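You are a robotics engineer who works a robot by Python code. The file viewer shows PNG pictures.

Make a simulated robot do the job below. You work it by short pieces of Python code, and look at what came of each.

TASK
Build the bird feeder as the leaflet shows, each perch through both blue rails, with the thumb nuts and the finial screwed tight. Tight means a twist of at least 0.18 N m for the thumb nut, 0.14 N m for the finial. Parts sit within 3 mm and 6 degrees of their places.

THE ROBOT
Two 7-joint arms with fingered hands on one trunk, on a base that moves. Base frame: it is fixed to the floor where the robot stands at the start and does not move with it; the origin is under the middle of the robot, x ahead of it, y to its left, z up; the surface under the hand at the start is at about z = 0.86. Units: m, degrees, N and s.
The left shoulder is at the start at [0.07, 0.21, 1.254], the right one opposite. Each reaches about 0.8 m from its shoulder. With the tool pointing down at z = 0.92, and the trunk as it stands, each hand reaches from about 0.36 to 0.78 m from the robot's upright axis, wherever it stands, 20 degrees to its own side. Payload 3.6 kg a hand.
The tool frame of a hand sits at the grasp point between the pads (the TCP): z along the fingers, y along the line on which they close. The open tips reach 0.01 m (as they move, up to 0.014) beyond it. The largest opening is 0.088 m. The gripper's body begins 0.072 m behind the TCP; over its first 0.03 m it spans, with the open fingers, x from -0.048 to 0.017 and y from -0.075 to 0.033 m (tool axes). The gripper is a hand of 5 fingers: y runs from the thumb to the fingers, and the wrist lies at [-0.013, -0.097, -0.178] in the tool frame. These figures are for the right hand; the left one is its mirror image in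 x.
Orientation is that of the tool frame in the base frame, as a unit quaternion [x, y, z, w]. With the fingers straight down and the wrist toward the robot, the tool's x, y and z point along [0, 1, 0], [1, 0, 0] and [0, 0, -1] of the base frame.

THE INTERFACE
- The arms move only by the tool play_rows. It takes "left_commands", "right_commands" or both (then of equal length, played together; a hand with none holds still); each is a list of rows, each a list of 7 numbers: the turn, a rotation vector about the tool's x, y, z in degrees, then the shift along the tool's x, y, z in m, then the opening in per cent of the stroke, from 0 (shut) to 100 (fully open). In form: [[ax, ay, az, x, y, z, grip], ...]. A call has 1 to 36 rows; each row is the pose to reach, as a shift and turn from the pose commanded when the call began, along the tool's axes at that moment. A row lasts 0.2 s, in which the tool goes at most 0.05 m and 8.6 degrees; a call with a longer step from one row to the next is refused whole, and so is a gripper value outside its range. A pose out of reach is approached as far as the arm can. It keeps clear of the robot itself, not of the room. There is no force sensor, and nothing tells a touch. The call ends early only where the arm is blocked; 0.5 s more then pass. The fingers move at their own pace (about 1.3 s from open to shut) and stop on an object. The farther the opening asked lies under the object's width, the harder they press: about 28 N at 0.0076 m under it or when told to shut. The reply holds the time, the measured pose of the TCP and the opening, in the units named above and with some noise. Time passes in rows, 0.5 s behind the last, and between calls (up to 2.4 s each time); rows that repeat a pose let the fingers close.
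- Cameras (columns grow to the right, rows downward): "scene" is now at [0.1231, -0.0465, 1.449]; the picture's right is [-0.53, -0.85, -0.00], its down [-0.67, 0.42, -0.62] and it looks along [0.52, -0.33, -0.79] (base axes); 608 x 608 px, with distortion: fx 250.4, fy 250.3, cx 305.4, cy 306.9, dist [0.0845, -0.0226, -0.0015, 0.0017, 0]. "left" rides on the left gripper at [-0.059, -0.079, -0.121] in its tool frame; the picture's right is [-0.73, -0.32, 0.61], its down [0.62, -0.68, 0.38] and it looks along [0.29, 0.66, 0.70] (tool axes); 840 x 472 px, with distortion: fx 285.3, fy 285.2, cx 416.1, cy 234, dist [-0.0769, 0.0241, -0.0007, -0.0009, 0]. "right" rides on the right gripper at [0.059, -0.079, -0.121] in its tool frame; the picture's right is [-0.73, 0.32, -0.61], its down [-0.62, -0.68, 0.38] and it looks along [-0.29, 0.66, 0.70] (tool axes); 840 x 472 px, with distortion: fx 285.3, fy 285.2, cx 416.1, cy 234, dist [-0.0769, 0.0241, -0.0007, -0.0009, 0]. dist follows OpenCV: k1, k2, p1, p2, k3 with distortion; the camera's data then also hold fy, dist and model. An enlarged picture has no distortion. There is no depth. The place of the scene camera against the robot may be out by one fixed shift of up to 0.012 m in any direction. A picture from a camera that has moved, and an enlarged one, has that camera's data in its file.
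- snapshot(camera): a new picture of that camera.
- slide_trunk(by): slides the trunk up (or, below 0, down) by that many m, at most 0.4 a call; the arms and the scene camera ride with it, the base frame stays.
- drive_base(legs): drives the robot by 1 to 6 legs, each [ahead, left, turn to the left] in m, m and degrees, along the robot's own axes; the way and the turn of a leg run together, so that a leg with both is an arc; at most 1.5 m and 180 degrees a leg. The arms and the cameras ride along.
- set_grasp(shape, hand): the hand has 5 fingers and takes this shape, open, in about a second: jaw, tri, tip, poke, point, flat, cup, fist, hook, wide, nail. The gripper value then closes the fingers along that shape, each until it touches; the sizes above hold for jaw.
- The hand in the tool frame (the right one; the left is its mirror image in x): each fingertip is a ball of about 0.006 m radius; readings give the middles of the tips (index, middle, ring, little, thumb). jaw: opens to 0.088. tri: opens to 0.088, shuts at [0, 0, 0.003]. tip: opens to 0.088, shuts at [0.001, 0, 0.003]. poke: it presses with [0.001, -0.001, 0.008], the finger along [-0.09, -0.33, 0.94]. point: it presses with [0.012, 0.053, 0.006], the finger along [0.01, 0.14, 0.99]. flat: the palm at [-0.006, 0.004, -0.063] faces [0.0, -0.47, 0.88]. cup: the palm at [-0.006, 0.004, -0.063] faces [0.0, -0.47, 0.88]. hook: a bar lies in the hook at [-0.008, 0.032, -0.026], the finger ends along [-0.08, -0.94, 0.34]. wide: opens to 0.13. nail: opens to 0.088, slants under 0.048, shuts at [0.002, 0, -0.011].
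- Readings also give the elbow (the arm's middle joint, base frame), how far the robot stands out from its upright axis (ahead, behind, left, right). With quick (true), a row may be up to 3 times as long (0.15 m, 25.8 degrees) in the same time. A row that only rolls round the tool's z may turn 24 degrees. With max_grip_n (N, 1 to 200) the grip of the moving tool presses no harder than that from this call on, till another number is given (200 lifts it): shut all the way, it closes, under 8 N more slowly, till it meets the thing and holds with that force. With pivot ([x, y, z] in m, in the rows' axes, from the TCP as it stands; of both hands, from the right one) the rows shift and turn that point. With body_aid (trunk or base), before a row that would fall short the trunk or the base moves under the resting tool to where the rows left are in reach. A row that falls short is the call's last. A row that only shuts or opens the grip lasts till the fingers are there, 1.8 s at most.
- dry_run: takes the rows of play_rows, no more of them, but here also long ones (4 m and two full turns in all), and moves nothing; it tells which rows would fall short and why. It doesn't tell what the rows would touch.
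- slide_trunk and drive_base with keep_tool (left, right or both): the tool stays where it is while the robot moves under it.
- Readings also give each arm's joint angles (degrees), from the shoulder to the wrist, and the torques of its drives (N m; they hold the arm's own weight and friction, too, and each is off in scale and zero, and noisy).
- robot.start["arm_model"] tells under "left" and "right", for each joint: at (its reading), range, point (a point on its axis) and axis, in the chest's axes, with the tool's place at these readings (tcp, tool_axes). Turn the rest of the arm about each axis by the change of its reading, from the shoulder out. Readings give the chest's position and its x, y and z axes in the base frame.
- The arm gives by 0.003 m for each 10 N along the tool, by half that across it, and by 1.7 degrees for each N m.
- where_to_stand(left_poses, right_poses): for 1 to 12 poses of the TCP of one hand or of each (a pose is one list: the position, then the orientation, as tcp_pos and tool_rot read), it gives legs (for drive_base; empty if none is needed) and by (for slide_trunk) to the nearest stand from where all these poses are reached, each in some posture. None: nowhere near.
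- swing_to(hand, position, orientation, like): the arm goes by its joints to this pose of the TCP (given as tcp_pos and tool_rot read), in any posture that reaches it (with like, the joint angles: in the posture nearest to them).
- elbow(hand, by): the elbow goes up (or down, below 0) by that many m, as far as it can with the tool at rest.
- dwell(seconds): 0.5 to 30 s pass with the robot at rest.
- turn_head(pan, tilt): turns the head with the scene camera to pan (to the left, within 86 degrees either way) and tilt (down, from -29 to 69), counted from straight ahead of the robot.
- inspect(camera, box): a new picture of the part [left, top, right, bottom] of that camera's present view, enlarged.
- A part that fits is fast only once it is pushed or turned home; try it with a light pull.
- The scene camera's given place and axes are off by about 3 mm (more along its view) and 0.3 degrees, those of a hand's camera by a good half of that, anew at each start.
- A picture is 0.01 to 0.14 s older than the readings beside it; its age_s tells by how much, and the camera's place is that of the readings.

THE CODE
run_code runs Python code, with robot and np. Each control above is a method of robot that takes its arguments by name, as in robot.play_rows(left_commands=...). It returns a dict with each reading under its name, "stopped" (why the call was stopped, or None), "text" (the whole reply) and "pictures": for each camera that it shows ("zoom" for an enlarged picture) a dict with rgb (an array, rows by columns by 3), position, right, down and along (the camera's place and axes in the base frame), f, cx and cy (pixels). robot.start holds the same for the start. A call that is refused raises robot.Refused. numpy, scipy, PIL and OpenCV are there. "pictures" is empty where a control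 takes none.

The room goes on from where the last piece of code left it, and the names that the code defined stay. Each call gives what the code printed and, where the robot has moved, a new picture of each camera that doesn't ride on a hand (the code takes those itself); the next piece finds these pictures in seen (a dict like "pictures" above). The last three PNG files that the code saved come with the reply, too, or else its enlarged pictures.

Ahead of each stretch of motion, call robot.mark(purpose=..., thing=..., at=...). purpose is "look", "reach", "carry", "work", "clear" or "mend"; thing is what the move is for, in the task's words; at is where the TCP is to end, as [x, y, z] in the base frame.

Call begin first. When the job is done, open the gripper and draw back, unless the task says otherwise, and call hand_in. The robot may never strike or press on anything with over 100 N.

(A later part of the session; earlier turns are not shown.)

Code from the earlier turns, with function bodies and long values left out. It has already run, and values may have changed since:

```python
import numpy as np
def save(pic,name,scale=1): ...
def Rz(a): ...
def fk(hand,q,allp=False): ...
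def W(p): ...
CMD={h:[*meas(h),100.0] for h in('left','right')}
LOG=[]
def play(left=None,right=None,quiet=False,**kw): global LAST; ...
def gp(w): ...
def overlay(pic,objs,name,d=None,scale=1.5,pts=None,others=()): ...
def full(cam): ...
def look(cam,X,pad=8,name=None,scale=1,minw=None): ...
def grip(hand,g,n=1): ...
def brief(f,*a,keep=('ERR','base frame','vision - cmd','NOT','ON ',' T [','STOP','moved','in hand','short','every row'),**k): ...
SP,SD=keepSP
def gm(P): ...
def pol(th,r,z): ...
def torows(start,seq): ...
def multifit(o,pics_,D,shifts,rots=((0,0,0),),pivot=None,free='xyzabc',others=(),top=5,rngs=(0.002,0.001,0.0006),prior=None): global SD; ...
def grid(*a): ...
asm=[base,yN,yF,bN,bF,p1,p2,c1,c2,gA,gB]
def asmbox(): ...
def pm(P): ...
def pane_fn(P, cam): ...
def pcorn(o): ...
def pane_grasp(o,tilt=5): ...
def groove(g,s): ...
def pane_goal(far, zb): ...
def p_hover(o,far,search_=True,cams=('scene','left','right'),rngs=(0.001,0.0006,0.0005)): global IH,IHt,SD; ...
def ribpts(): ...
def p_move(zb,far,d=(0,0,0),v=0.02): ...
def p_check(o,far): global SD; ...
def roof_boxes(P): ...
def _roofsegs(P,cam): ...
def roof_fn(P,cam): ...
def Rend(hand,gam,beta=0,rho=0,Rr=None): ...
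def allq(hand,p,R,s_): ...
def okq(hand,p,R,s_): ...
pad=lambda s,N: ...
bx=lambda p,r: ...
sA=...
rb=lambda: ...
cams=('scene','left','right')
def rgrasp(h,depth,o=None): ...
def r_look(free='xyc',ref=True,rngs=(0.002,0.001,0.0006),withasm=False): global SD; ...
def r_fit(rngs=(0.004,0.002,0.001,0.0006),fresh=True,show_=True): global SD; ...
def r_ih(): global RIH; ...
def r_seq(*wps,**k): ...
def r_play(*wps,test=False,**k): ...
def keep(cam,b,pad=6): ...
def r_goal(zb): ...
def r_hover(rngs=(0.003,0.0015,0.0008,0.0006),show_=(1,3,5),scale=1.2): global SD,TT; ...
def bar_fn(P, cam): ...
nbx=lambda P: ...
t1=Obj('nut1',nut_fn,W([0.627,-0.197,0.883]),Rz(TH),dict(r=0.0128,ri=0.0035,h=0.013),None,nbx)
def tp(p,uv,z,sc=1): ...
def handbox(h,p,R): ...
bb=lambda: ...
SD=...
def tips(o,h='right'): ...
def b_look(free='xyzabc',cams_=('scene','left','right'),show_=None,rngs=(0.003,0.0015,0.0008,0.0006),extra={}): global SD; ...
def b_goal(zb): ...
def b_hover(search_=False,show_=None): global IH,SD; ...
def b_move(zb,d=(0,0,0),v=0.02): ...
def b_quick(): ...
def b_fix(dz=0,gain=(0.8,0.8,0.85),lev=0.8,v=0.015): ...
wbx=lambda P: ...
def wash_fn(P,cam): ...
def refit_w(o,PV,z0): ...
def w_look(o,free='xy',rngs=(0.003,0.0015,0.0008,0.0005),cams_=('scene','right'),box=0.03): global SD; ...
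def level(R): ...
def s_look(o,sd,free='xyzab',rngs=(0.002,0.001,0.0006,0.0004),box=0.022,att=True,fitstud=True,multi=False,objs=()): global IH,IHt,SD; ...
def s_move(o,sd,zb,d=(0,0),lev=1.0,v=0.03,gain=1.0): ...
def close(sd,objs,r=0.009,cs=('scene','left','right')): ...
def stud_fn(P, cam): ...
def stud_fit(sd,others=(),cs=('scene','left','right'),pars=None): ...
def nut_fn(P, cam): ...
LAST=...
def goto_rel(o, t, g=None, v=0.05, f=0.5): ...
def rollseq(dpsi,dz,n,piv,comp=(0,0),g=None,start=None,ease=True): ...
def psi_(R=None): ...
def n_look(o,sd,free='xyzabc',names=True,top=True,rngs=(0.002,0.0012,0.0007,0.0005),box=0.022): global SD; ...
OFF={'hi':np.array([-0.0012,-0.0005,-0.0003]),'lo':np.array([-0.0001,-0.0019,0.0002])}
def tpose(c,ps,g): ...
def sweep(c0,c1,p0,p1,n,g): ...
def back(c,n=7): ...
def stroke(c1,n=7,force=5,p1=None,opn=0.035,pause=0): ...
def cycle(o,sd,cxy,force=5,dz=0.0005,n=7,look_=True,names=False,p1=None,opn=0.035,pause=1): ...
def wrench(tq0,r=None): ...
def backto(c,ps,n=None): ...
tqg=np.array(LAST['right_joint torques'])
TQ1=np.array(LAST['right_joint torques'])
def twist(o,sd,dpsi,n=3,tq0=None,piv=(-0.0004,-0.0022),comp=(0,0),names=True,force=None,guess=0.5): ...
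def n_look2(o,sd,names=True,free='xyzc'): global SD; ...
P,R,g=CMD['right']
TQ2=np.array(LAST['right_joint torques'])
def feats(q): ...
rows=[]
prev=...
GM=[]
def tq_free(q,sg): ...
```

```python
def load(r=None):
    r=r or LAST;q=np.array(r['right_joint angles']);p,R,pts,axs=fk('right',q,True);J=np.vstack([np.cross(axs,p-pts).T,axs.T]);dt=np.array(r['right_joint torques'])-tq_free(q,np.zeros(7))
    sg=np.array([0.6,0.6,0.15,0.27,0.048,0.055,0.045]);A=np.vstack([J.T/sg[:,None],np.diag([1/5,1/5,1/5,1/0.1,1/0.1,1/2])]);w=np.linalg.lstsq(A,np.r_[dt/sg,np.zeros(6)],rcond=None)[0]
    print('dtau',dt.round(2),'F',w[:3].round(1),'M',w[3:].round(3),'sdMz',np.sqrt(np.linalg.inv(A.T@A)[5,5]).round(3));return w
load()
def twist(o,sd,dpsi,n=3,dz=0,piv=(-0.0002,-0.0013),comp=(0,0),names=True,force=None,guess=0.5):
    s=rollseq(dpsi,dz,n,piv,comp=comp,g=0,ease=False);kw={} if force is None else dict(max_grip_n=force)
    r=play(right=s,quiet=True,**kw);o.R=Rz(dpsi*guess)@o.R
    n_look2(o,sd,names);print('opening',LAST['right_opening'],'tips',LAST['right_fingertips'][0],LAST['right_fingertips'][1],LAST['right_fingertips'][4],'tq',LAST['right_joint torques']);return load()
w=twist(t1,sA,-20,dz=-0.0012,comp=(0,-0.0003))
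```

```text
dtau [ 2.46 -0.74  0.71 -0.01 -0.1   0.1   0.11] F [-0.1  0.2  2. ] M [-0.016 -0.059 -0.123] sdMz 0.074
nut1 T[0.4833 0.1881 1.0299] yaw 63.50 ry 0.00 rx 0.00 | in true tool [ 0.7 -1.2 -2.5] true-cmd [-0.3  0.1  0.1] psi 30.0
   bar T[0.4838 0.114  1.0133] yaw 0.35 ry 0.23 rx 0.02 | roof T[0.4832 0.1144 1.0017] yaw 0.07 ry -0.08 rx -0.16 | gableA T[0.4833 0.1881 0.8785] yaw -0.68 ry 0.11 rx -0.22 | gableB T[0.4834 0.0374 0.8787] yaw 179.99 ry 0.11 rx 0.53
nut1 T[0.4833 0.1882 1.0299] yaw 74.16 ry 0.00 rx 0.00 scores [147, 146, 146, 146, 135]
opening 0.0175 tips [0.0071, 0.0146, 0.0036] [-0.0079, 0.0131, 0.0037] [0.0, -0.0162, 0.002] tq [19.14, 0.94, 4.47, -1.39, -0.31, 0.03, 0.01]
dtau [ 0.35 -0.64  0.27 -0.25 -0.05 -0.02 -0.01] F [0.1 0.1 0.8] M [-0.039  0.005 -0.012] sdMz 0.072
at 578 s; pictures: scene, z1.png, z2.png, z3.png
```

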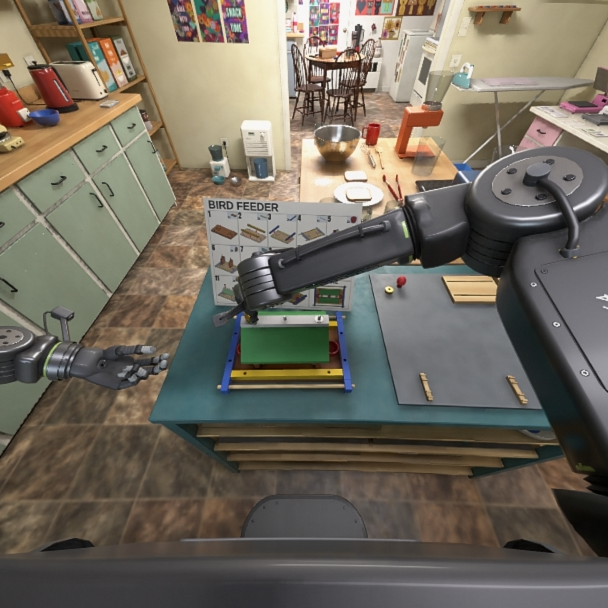

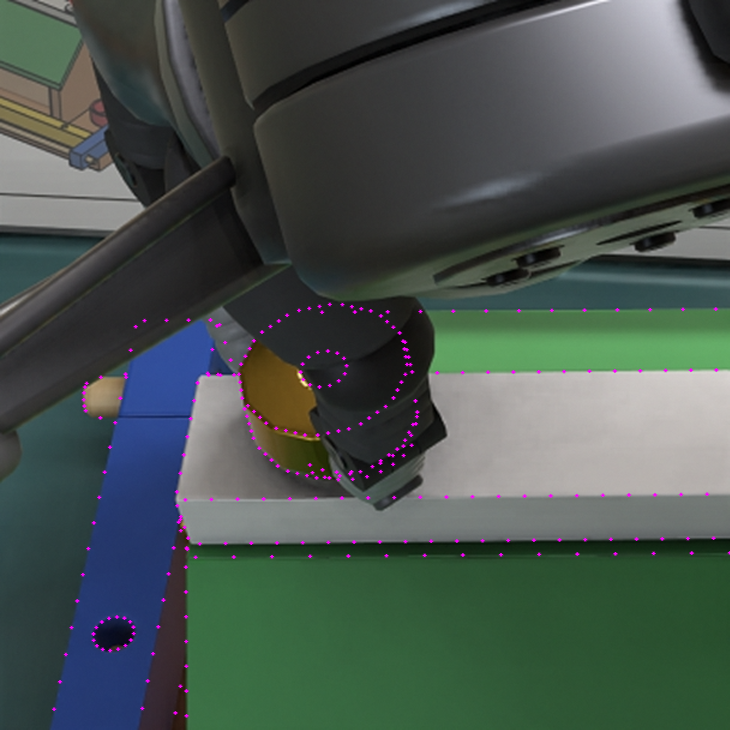

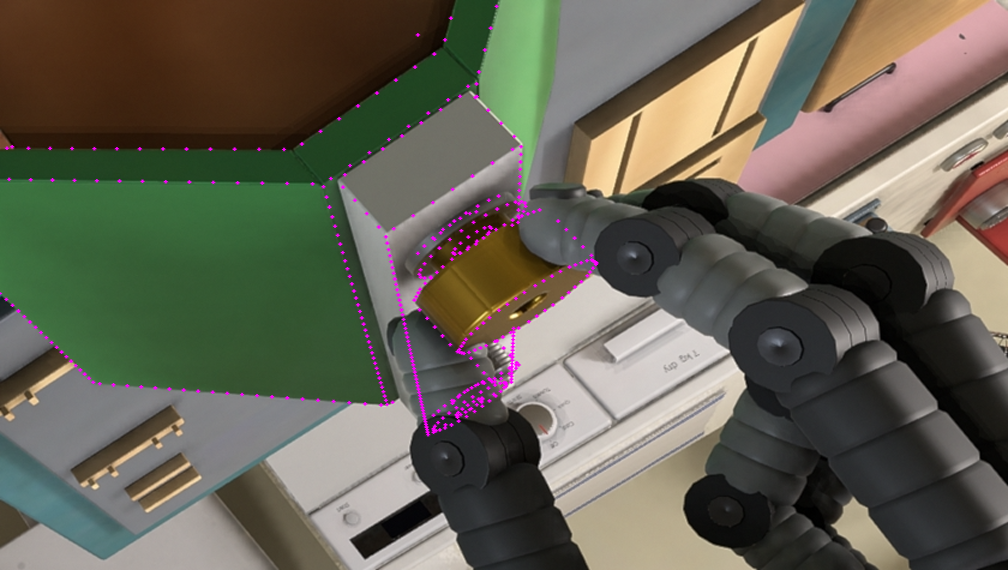

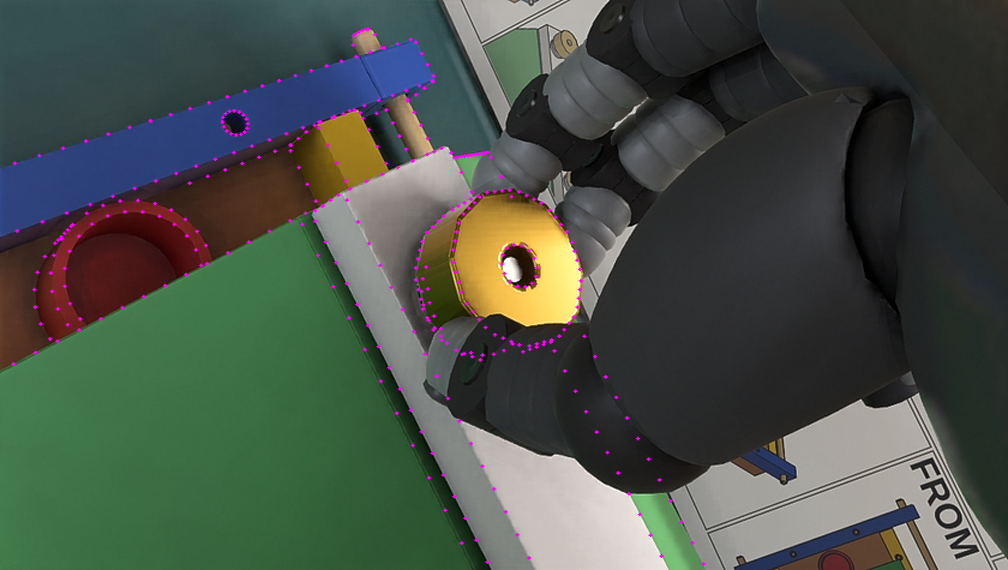

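```python
w=twist(t1,sA,-35,n=4,dz=-0.0002,comp=(0,-0.0005),guess=1.0);z=look('left',bx(t1.p-[0,0,0.012],0.012),pad=2);save(z,'z1.png',1.3)
```

```text
nut1 T[0.4837 0.1875 1.0297] yaw 45.53 ry 0.00 rx 0.00 | in true tool [ 1.1 -1.1 -2.3] true-cmd [-0.5 -0.4  0.2] psi -5.0
   bar T[0.484  0.1134 1.0132] yaw 0.36 ry 0.05 rx 0.01 | roof T[0.4831 0.1138 1.0015] yaw 0.06 ry -0.24 rx -0.13 | gableA T[0.4833 0.1879 0.8785] yaw -0.68 ry 0.22 rx 0.30 | gableB T[0.4835 0.0374 0.8787] yaw 179.99 ry 0.05 rx 0.57
nut1 T[0.4837 0.1875 1.0297] yaw 46.33 ry 0.00 rx 0.00 scores [159, 162, 160, 158, 158]
opening 0.0163 tips [0.0071, 0.0146, 0.0036] [-0.0061, 0.0125, 0.0031] [0.0, -0.0162, 0.002] tq [17.29, 1.33, 3.64, -1.23, -0.19, -0.3, 0.03]
dtau [-1.18 -0.27 -0.41 -0.17  0.12 -0.18  0.01] F [-0.  -0.6 -0.8] M [-0.038 -0.005 -0.077] sdMz 0.072
at 579 s; pictures: scene, z2.png, z3.png, z1.png
```

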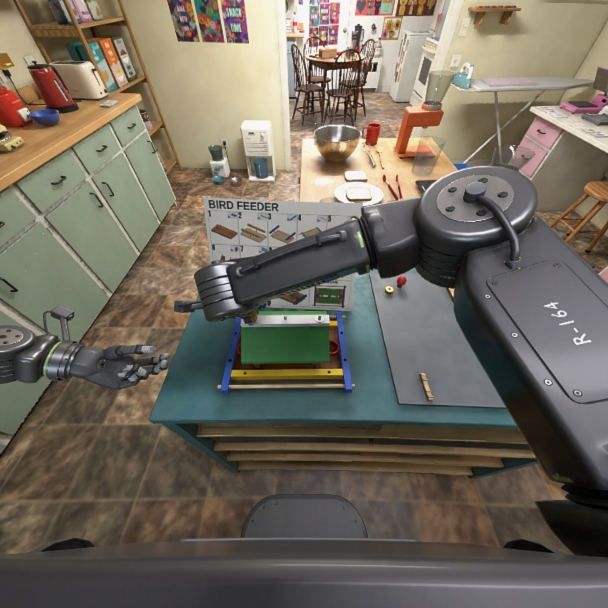

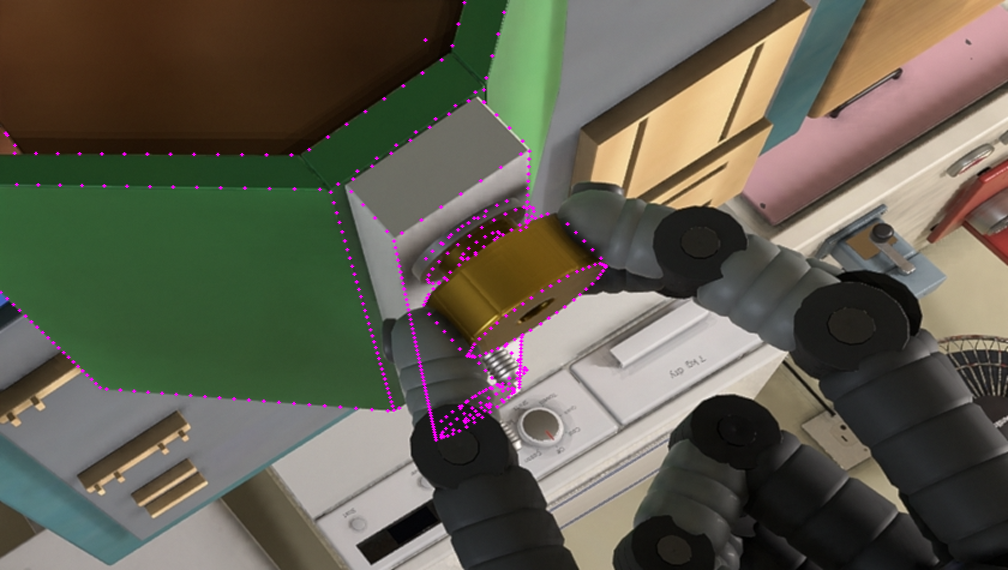

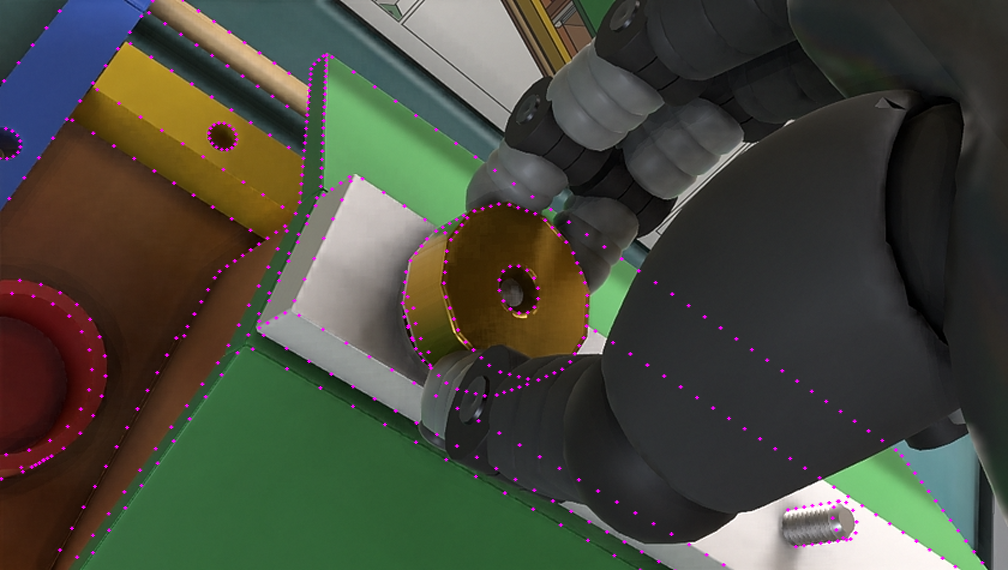

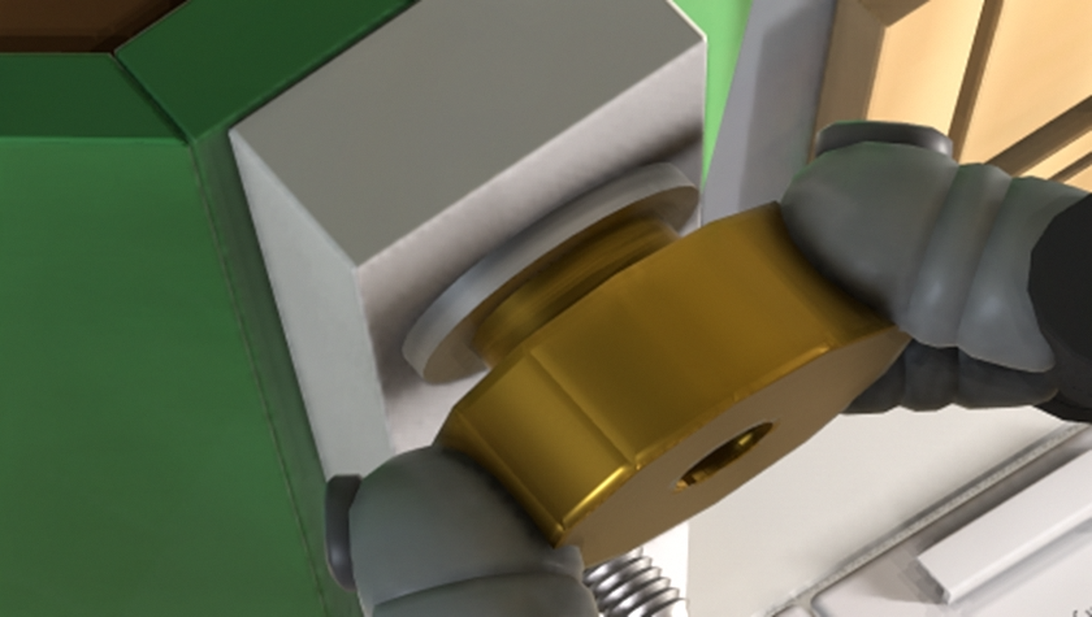

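```python
r=play(right=grip('right',gp(0.035),1),quiet=True)
PIV=np.array([-0.0001,-0.0013,-0.0027]);OFF['hi']=np.array([-0.0011,-0.0012,-0.0006])
r=play(right=backto(W([0.4837,0.1872,1.0297]),126),quiet=True);n_look2(t1,sA,False);load()
r=play(right=grip('right',0,1),max_grip_n=14,quiet=True);n_look2(t1,sA,False);load()
w=twist(t1,sA,-25,dz=-0.0002,guess=1.0)
```

```text
nut1 T[0.4838 0.1878 1.0296] yaw 43.79 ry 0.00 rx 0.00 | in true tool [-0.3 -1.7 -2.6] true-cmd [-1.3 -0.4 -0.5] psi 126.0
   bar T[0.4839 0.1134 1.0133] yaw 0.36 ry -0.11 rx -0.06 | roof T[0.483  0.1141 1.0017] yaw 0.15 ry -0.25 rx -0.23 | gableA T[0.4834 0.188  0.8785] yaw -0.68 ry 0.11 rx 0.18 | gableB T[0.4834 0.0374 0.8787] yaw 179.99 ry 0.32 rx 0.56
nut1 T[0.4839 0.1878 1.0296] yaw 42.32 ry 0.00 rx 0.00 scores [203, 204, 205, 207, 209]
dtau [-0.71  0.35 -0.05 -0.   -0.02 -0.01 -0.07] F [ 0.1  0.  -0.4] M [0.031 0.018 0.07 ] sdMz 0.074
nut1 T[0.4838 0.1878 1.0296] yaw 42.92 ry 0.00 rx 0.00 | in true tool [ 0.1 -1.6 -2.9] true-cmd [-1.  -0.3 -0.8] psi 126.0
   bar T[0.4839 0.1134 1.0133] yaw 0.32 ry -0.01 rx -0.10 | roof T[0.4831 0.1141 1.0017] yaw 0.15 ry -0.26 rx -0.27 | gableA T[0.4834 0.188  0.8785] yaw -0.68 ry 0.04 rx 0.19 | gableB T[0.4834 0.0374 0.8787] yaw 179.99 ry 0.43 rx 0.57
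nut1 T[0.4838 0.1878 1.0296] yaw 42.95 ry 0.00 rx 0.00 scores [170, 170, 169, 170, 171]
dtau [ 0.11 -0.78  0.15  0.15  0.06 -0.   -0.01] F [-0.3  0.4  0.3] M [-0.034 -0.015  0.034] sdMz 0.074
nut1 T[0.4842 0.1881 1.0294] yaw 24.89 ry 0.00 rx -0.00 | in true tool [-0.5 -1.8 -2.8] true-cmd [-1.1  0.1 -0.7] psi 101.0
   bar T[0.4836 0.114  1.0133] yaw -0.21 ry 0.04 rx -0.08 | roof T[0.4825 0.1143 1.0015] yaw -0.51 ry -0.31 rx -0.23 | gableA T[0.4836 0.1881 0.8785] yaw -0.68 ry 0.09 rx -0.02 | gableB T[0.4834 0.0375 0.8787] yaw 179.99 ry 0.44 rx 0.65
nut1 T[0.4842 0.1881 1.0295] yaw 24.67 ry 0.00 rx -0.00 scores [176, 175, 174, 166, 169]
opening 0.0152 tips [0.0085, 0.0134, 0.0041] [-0.0069, 0.0128, 0.0034] [-0.0022, -0.0167, 0.0022] tq [21.44, 0.53, 4.62, -0.17, 0.17, 0.42, 0.14]
dtau [0.68 0.47 0.11 0.08 0.   0.18 0.12] F [0.1 0.3 0.2] M [ 0.006 -0.037 -0.175] sdMz 0.079
at 587 s; pictures: scene, z1.png, z2.png, z3.png
```

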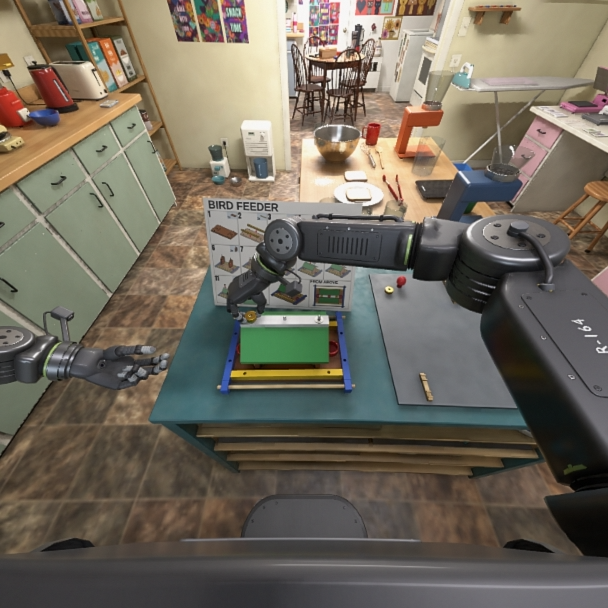

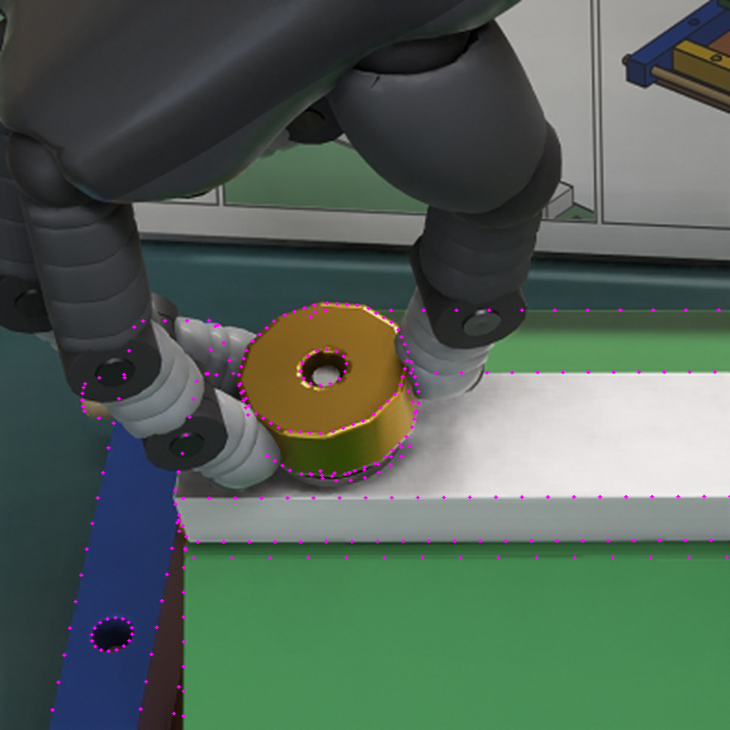

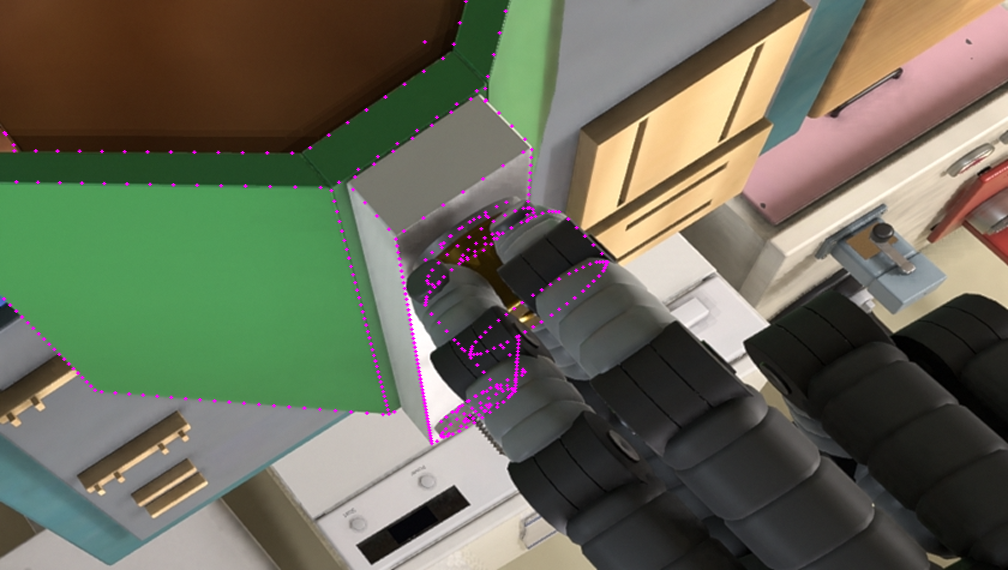

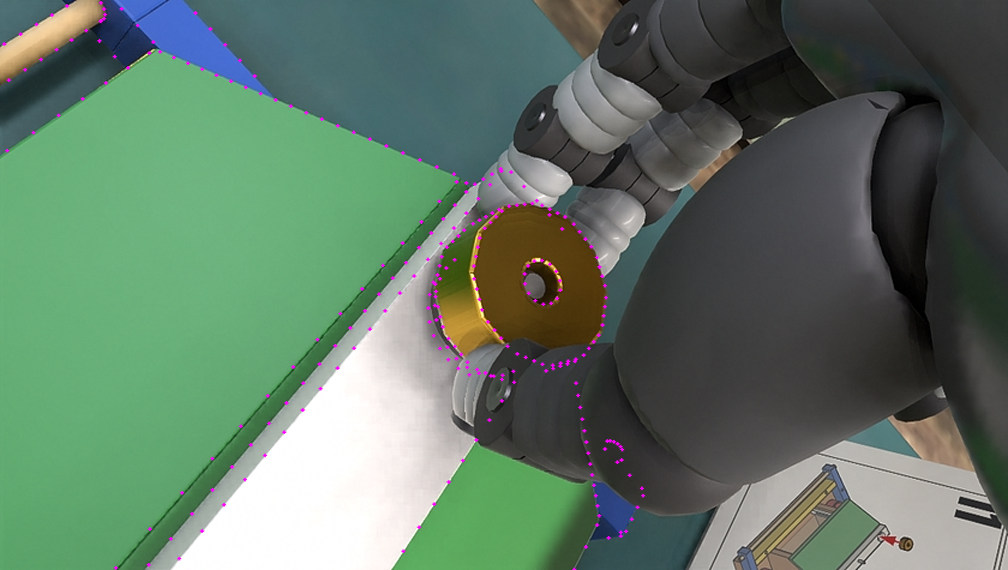

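```python
w=twist(t1,sA,-15,n=3,dz=-0.0001,guess=0.5)
```

```text
nut1 T[0.4837 0.1876 1.0296] yaw 14.31 ry 0.00 rx -0.00 | in true tool [ 0.1 -1.8 -2.7] true-cmd [-0.8 -0.4 -0.4] psi 86.0
   bar T[0.4835 0.1135 1.013 ] yaw -0.04 ry -0.14 rx 0.10 | roof T[0.4825 0.114  1.0016] yaw -0.43 ry -0.31 rx -0.18 | gableA T[0.4836 0.1881 0.8785] yaw -0.68 ry -0.02 rx 0.14 | gableB T[0.4834 0.0375 0.8787] yaw 179.99 ry 0.50 rx 0.69
nut1 T[0.4837 0.1875 1.0296] yaw 16.35 ry 0.00 rx -0.00 scores [167, 164, 162, 167, 164]
opening 0.0152 tips [0.0085, 0.0134, 0.0041] [-0.0069, 0.0128, 0.0034] [-0.001, -0.0161, 0.0019] tq [20.69, -0.23, 4.39, -0.76, 0.15, 0.15, 0.16]
dtau [ 0.44 -0.7  -0.14 -0.14  0.08 -0.16  0.14] F [-0.5 -0.7  0.3] M [-0.051  0.002 -0.157] sdMz 0.082
at 588 s; pictures: scene, z1.png, z2.png, z3.png
```

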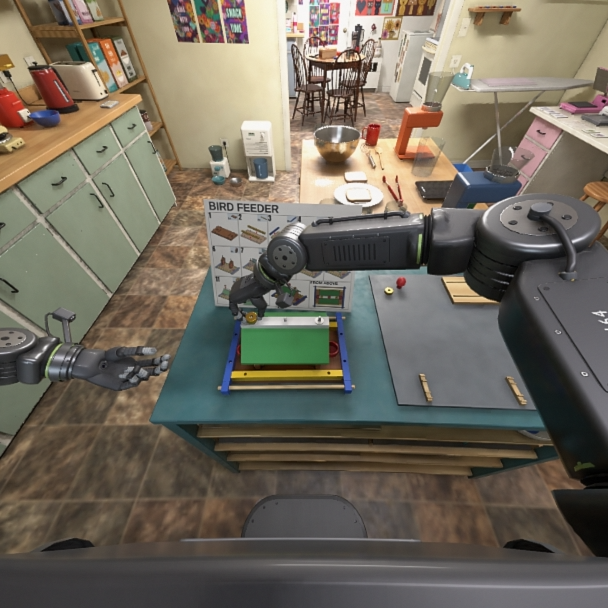

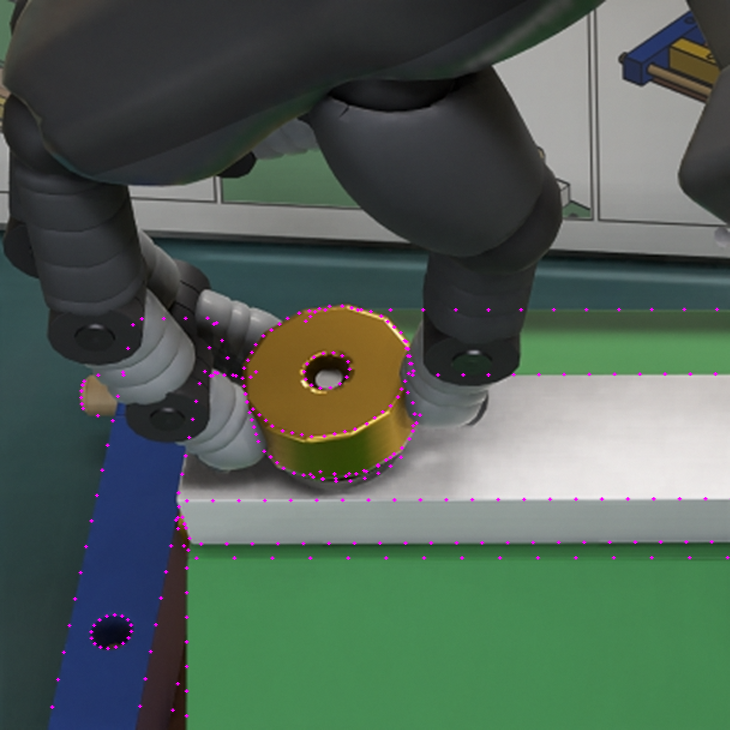

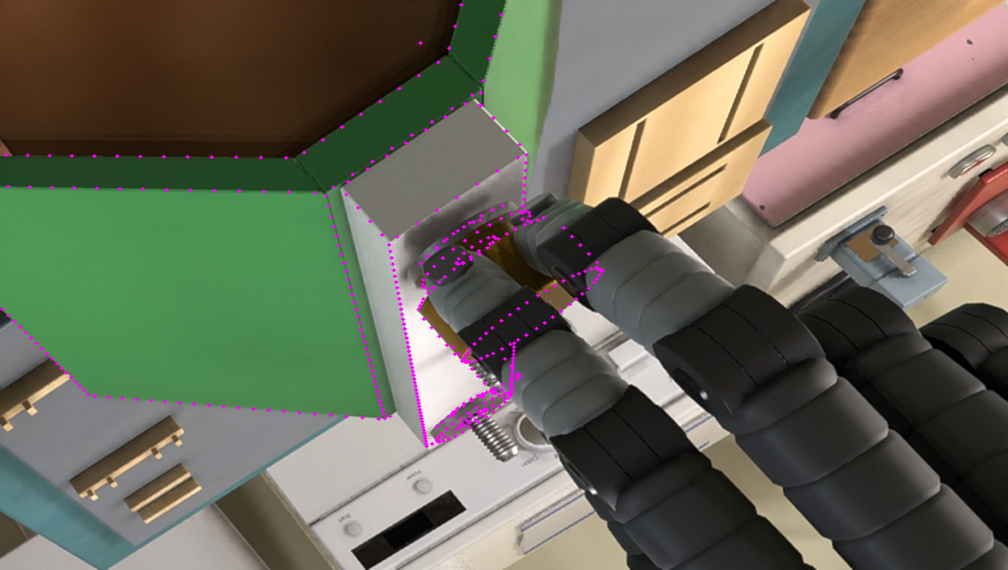

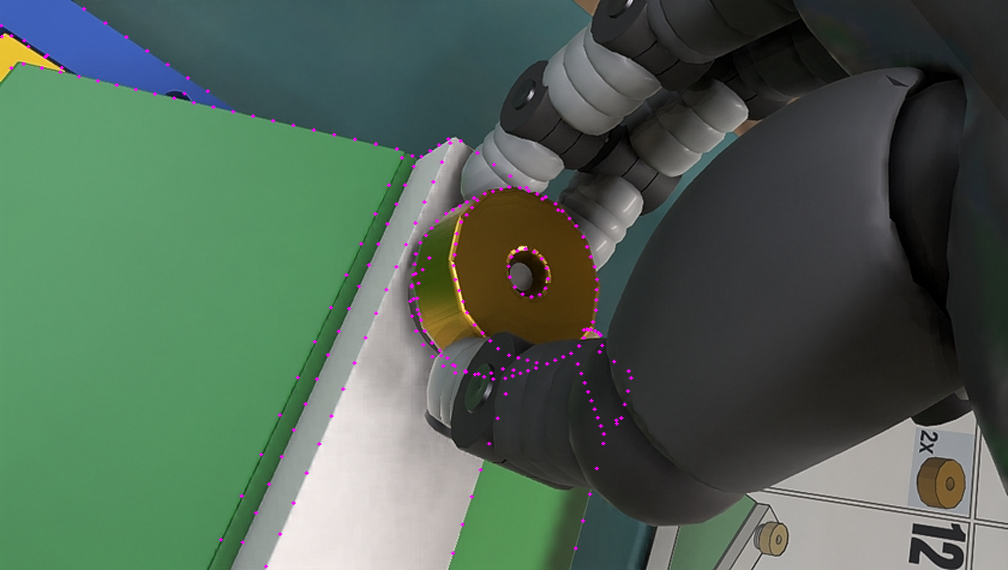

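```python
w=twist(t1,sA,-20,n=4,dz=-0.0002,guess=0.6,force=22)
```

```text
nut1 T[0.4839 0.1878 1.0295] yaw 11.53 ry 0.00 rx -0.00 | in true tool [ 0.1 -2.4 -3.2] true-cmd [-0.2  0.2 -0.8] psi 66.0
   bar T[0.4837 0.1138 1.0128] yaw -0.12 ry 0.12 rx 0.17 | roof T[0.4826 0.1141 1.0015] yaw -0.53 ry -0.20 rx -0.22 | gableA T[0.4837 0.1882 0.8785] yaw -0.68 ry -0.15 rx 0.06 | gableB T[0.4834 0.0375 0.8787] yaw 179.99 ry 0.44 rx 0.81
nut1 T[0.4839 0.1878 1.0295] yaw 10.64 ry 0.00 rx -0.00 scores [163, 162, 165, 164, 160]
opening 0.0135 tips [0.005, 0.0129, 0.0033] [-0.0086, 0.011, 0.0025] [-0.0016, -0.017, 0.0028] tq [18.45, 0.65, 3.98, -1.52, -0.09, 0.13, 0.18]
dtau [-1.09 -0.76 -0.26 -0.26 -0.03 -0.18  0.16] F [ 0.5  0.7 -1.2] M [-0.088 -0.058 -0.252] sdMz 0.082
at 589 s; pictures: scene, z1.png, z2.png, z3.png
```

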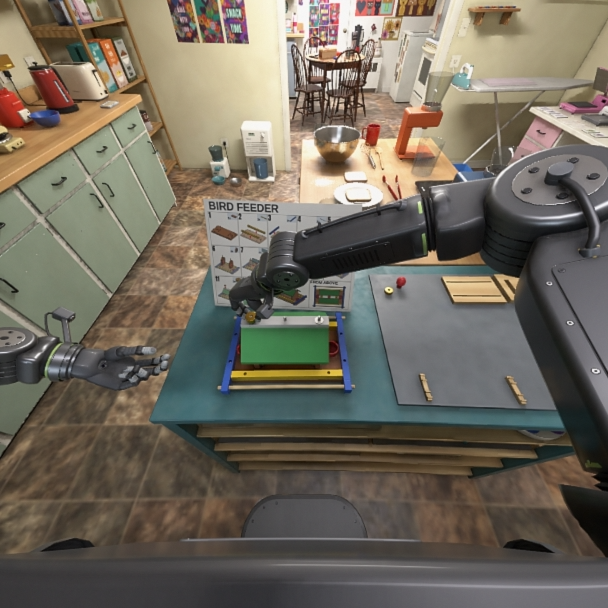

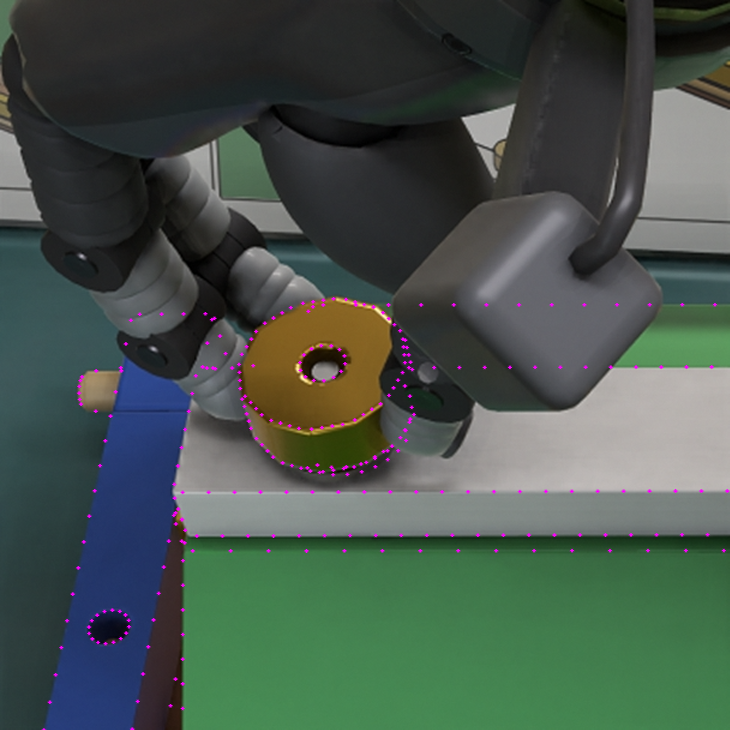

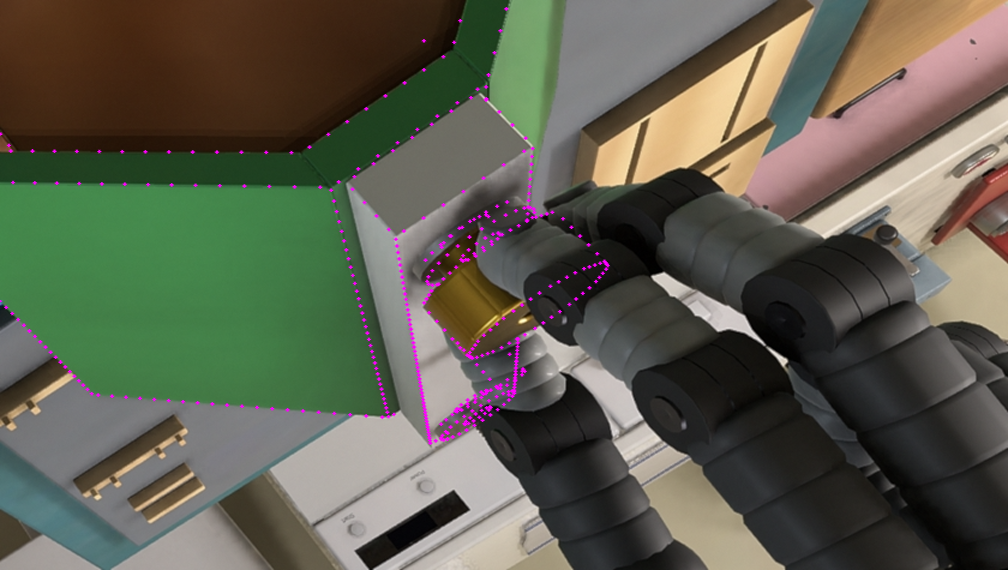

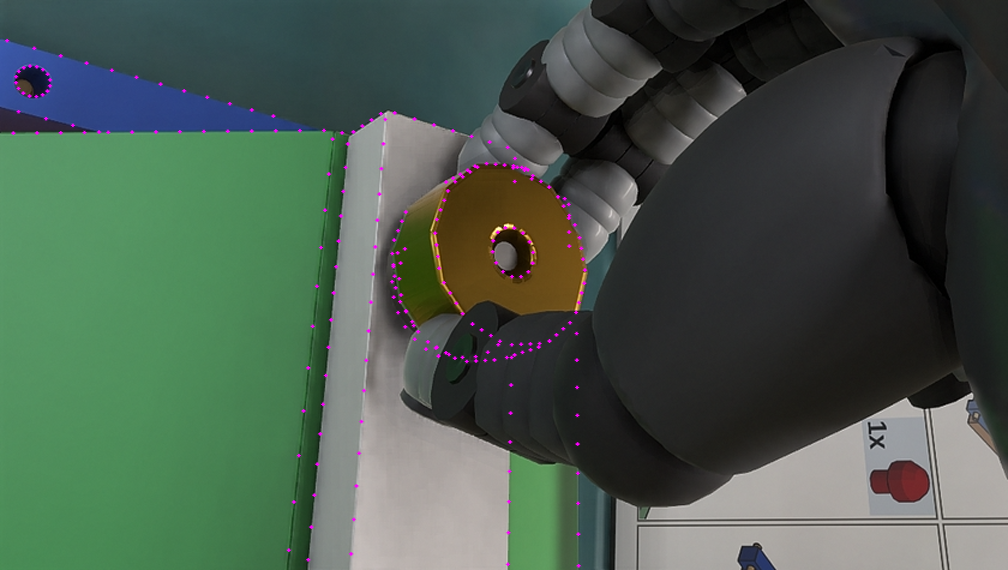

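```python
w=twist(t1,sA,-20,n=4,dz=0,guess=0.3,force=40)
```

```text
nut1 T[0.484  0.1881 1.029 ] yaw 1.03 ry 0.00 rx -0.00 | in true tool [ 0.7 -1.5 -0.7] true-cmd [-0.1 -0.8  1.2] psi 46.0
   bar T[0.4847 0.1139 1.0123] yaw 0.00 ry 0.01 rx 0.10 | roof T[0.4824 0.1157 1.0019] yaw 0.17 ry -0.98 rx -0.28 | gableA T[0.4836 0.1882 0.8785] yaw -0.68 ry -0.13 rx -0.01 | gableB T[0.4834 0.0376 0.8787] yaw 179.99 ry 0.39 rx 0.81
nut1 T[0.483 0.189 1.029] yaw 1.47 ry 0.00 rx -0.00 scores [61, 60, 63, 61, 61]
opening 0.0045 tips [0.0073, 0.007, 0.0033] [-0.0079, 0.006, 0.0016] [0.0004, -0.0017, 0.001] tq [18.9, 1.41, 3.89, -0.26, 0.03, 0.13, 0.07]
dtau [-0.23  0.05 -0.41  0.83  0.22 -0.03  0.05] F [-1.5 -0.6 -0.6] M [ 0.025 -0.024 -0.045] sdMz 0.074
at 591 s; pictures: scene, z1.png, z2.png, z3.png
```

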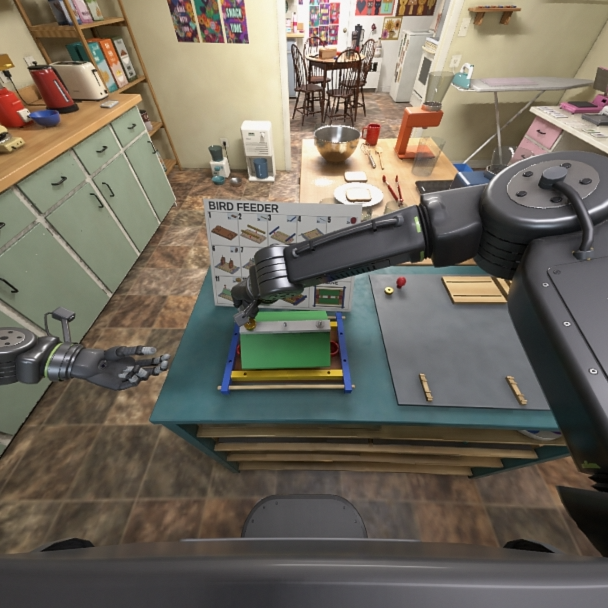

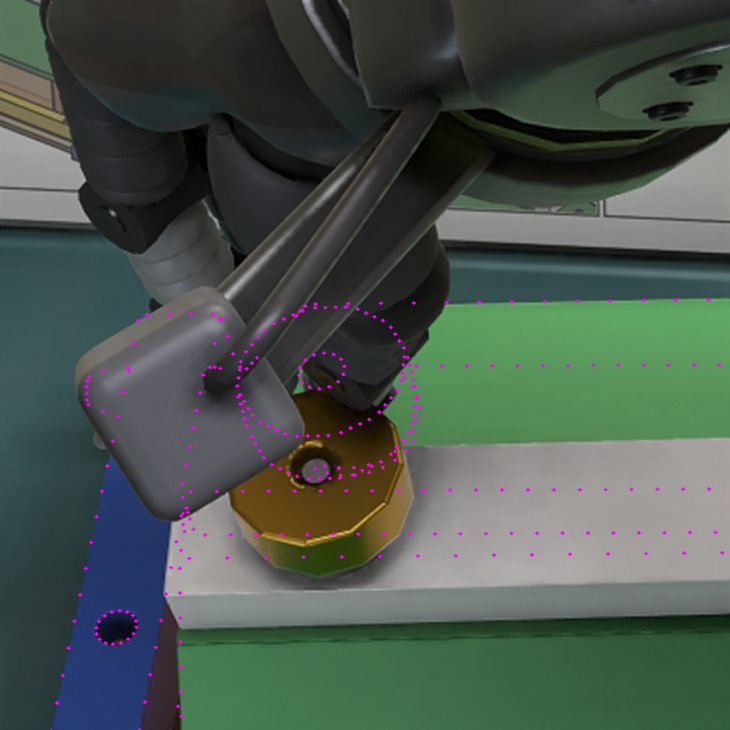

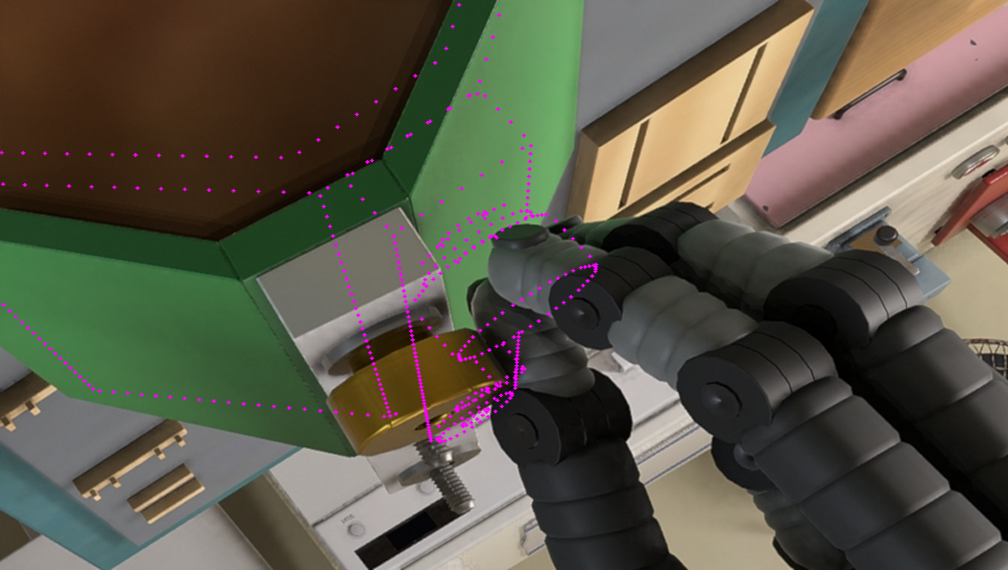

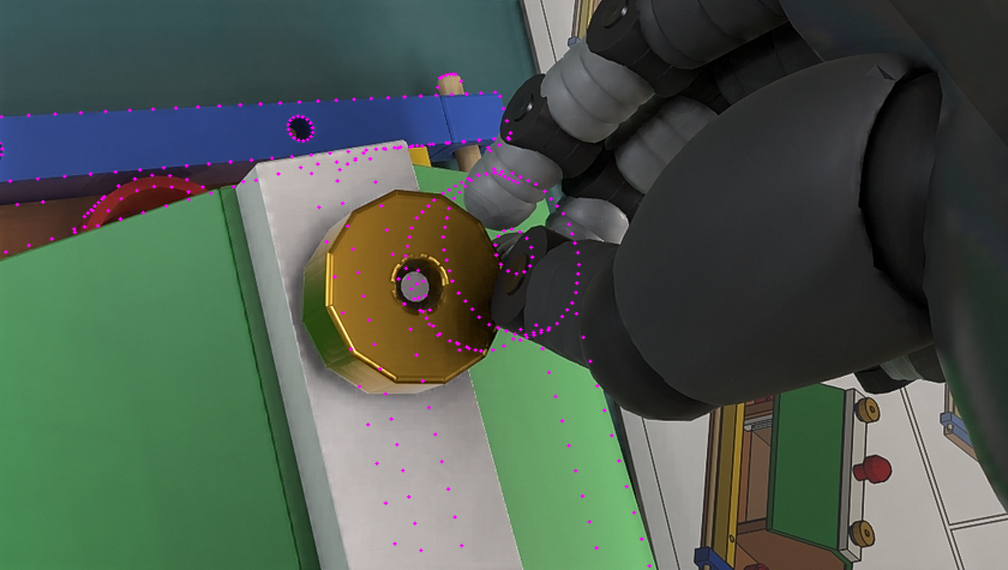

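```python
for j,c in enumerate(cams):
    full(c);z=look(c,np.vstack([asmbox(),bx(W([0.4835,0.11,1.0]),np.array([0.07,0.1,0.04]))]),pad=6);save(z,f'z{j+1}.png',1.4)
```

```text
at 591 s; pictures: z1.png, z2.png, z3.png
```

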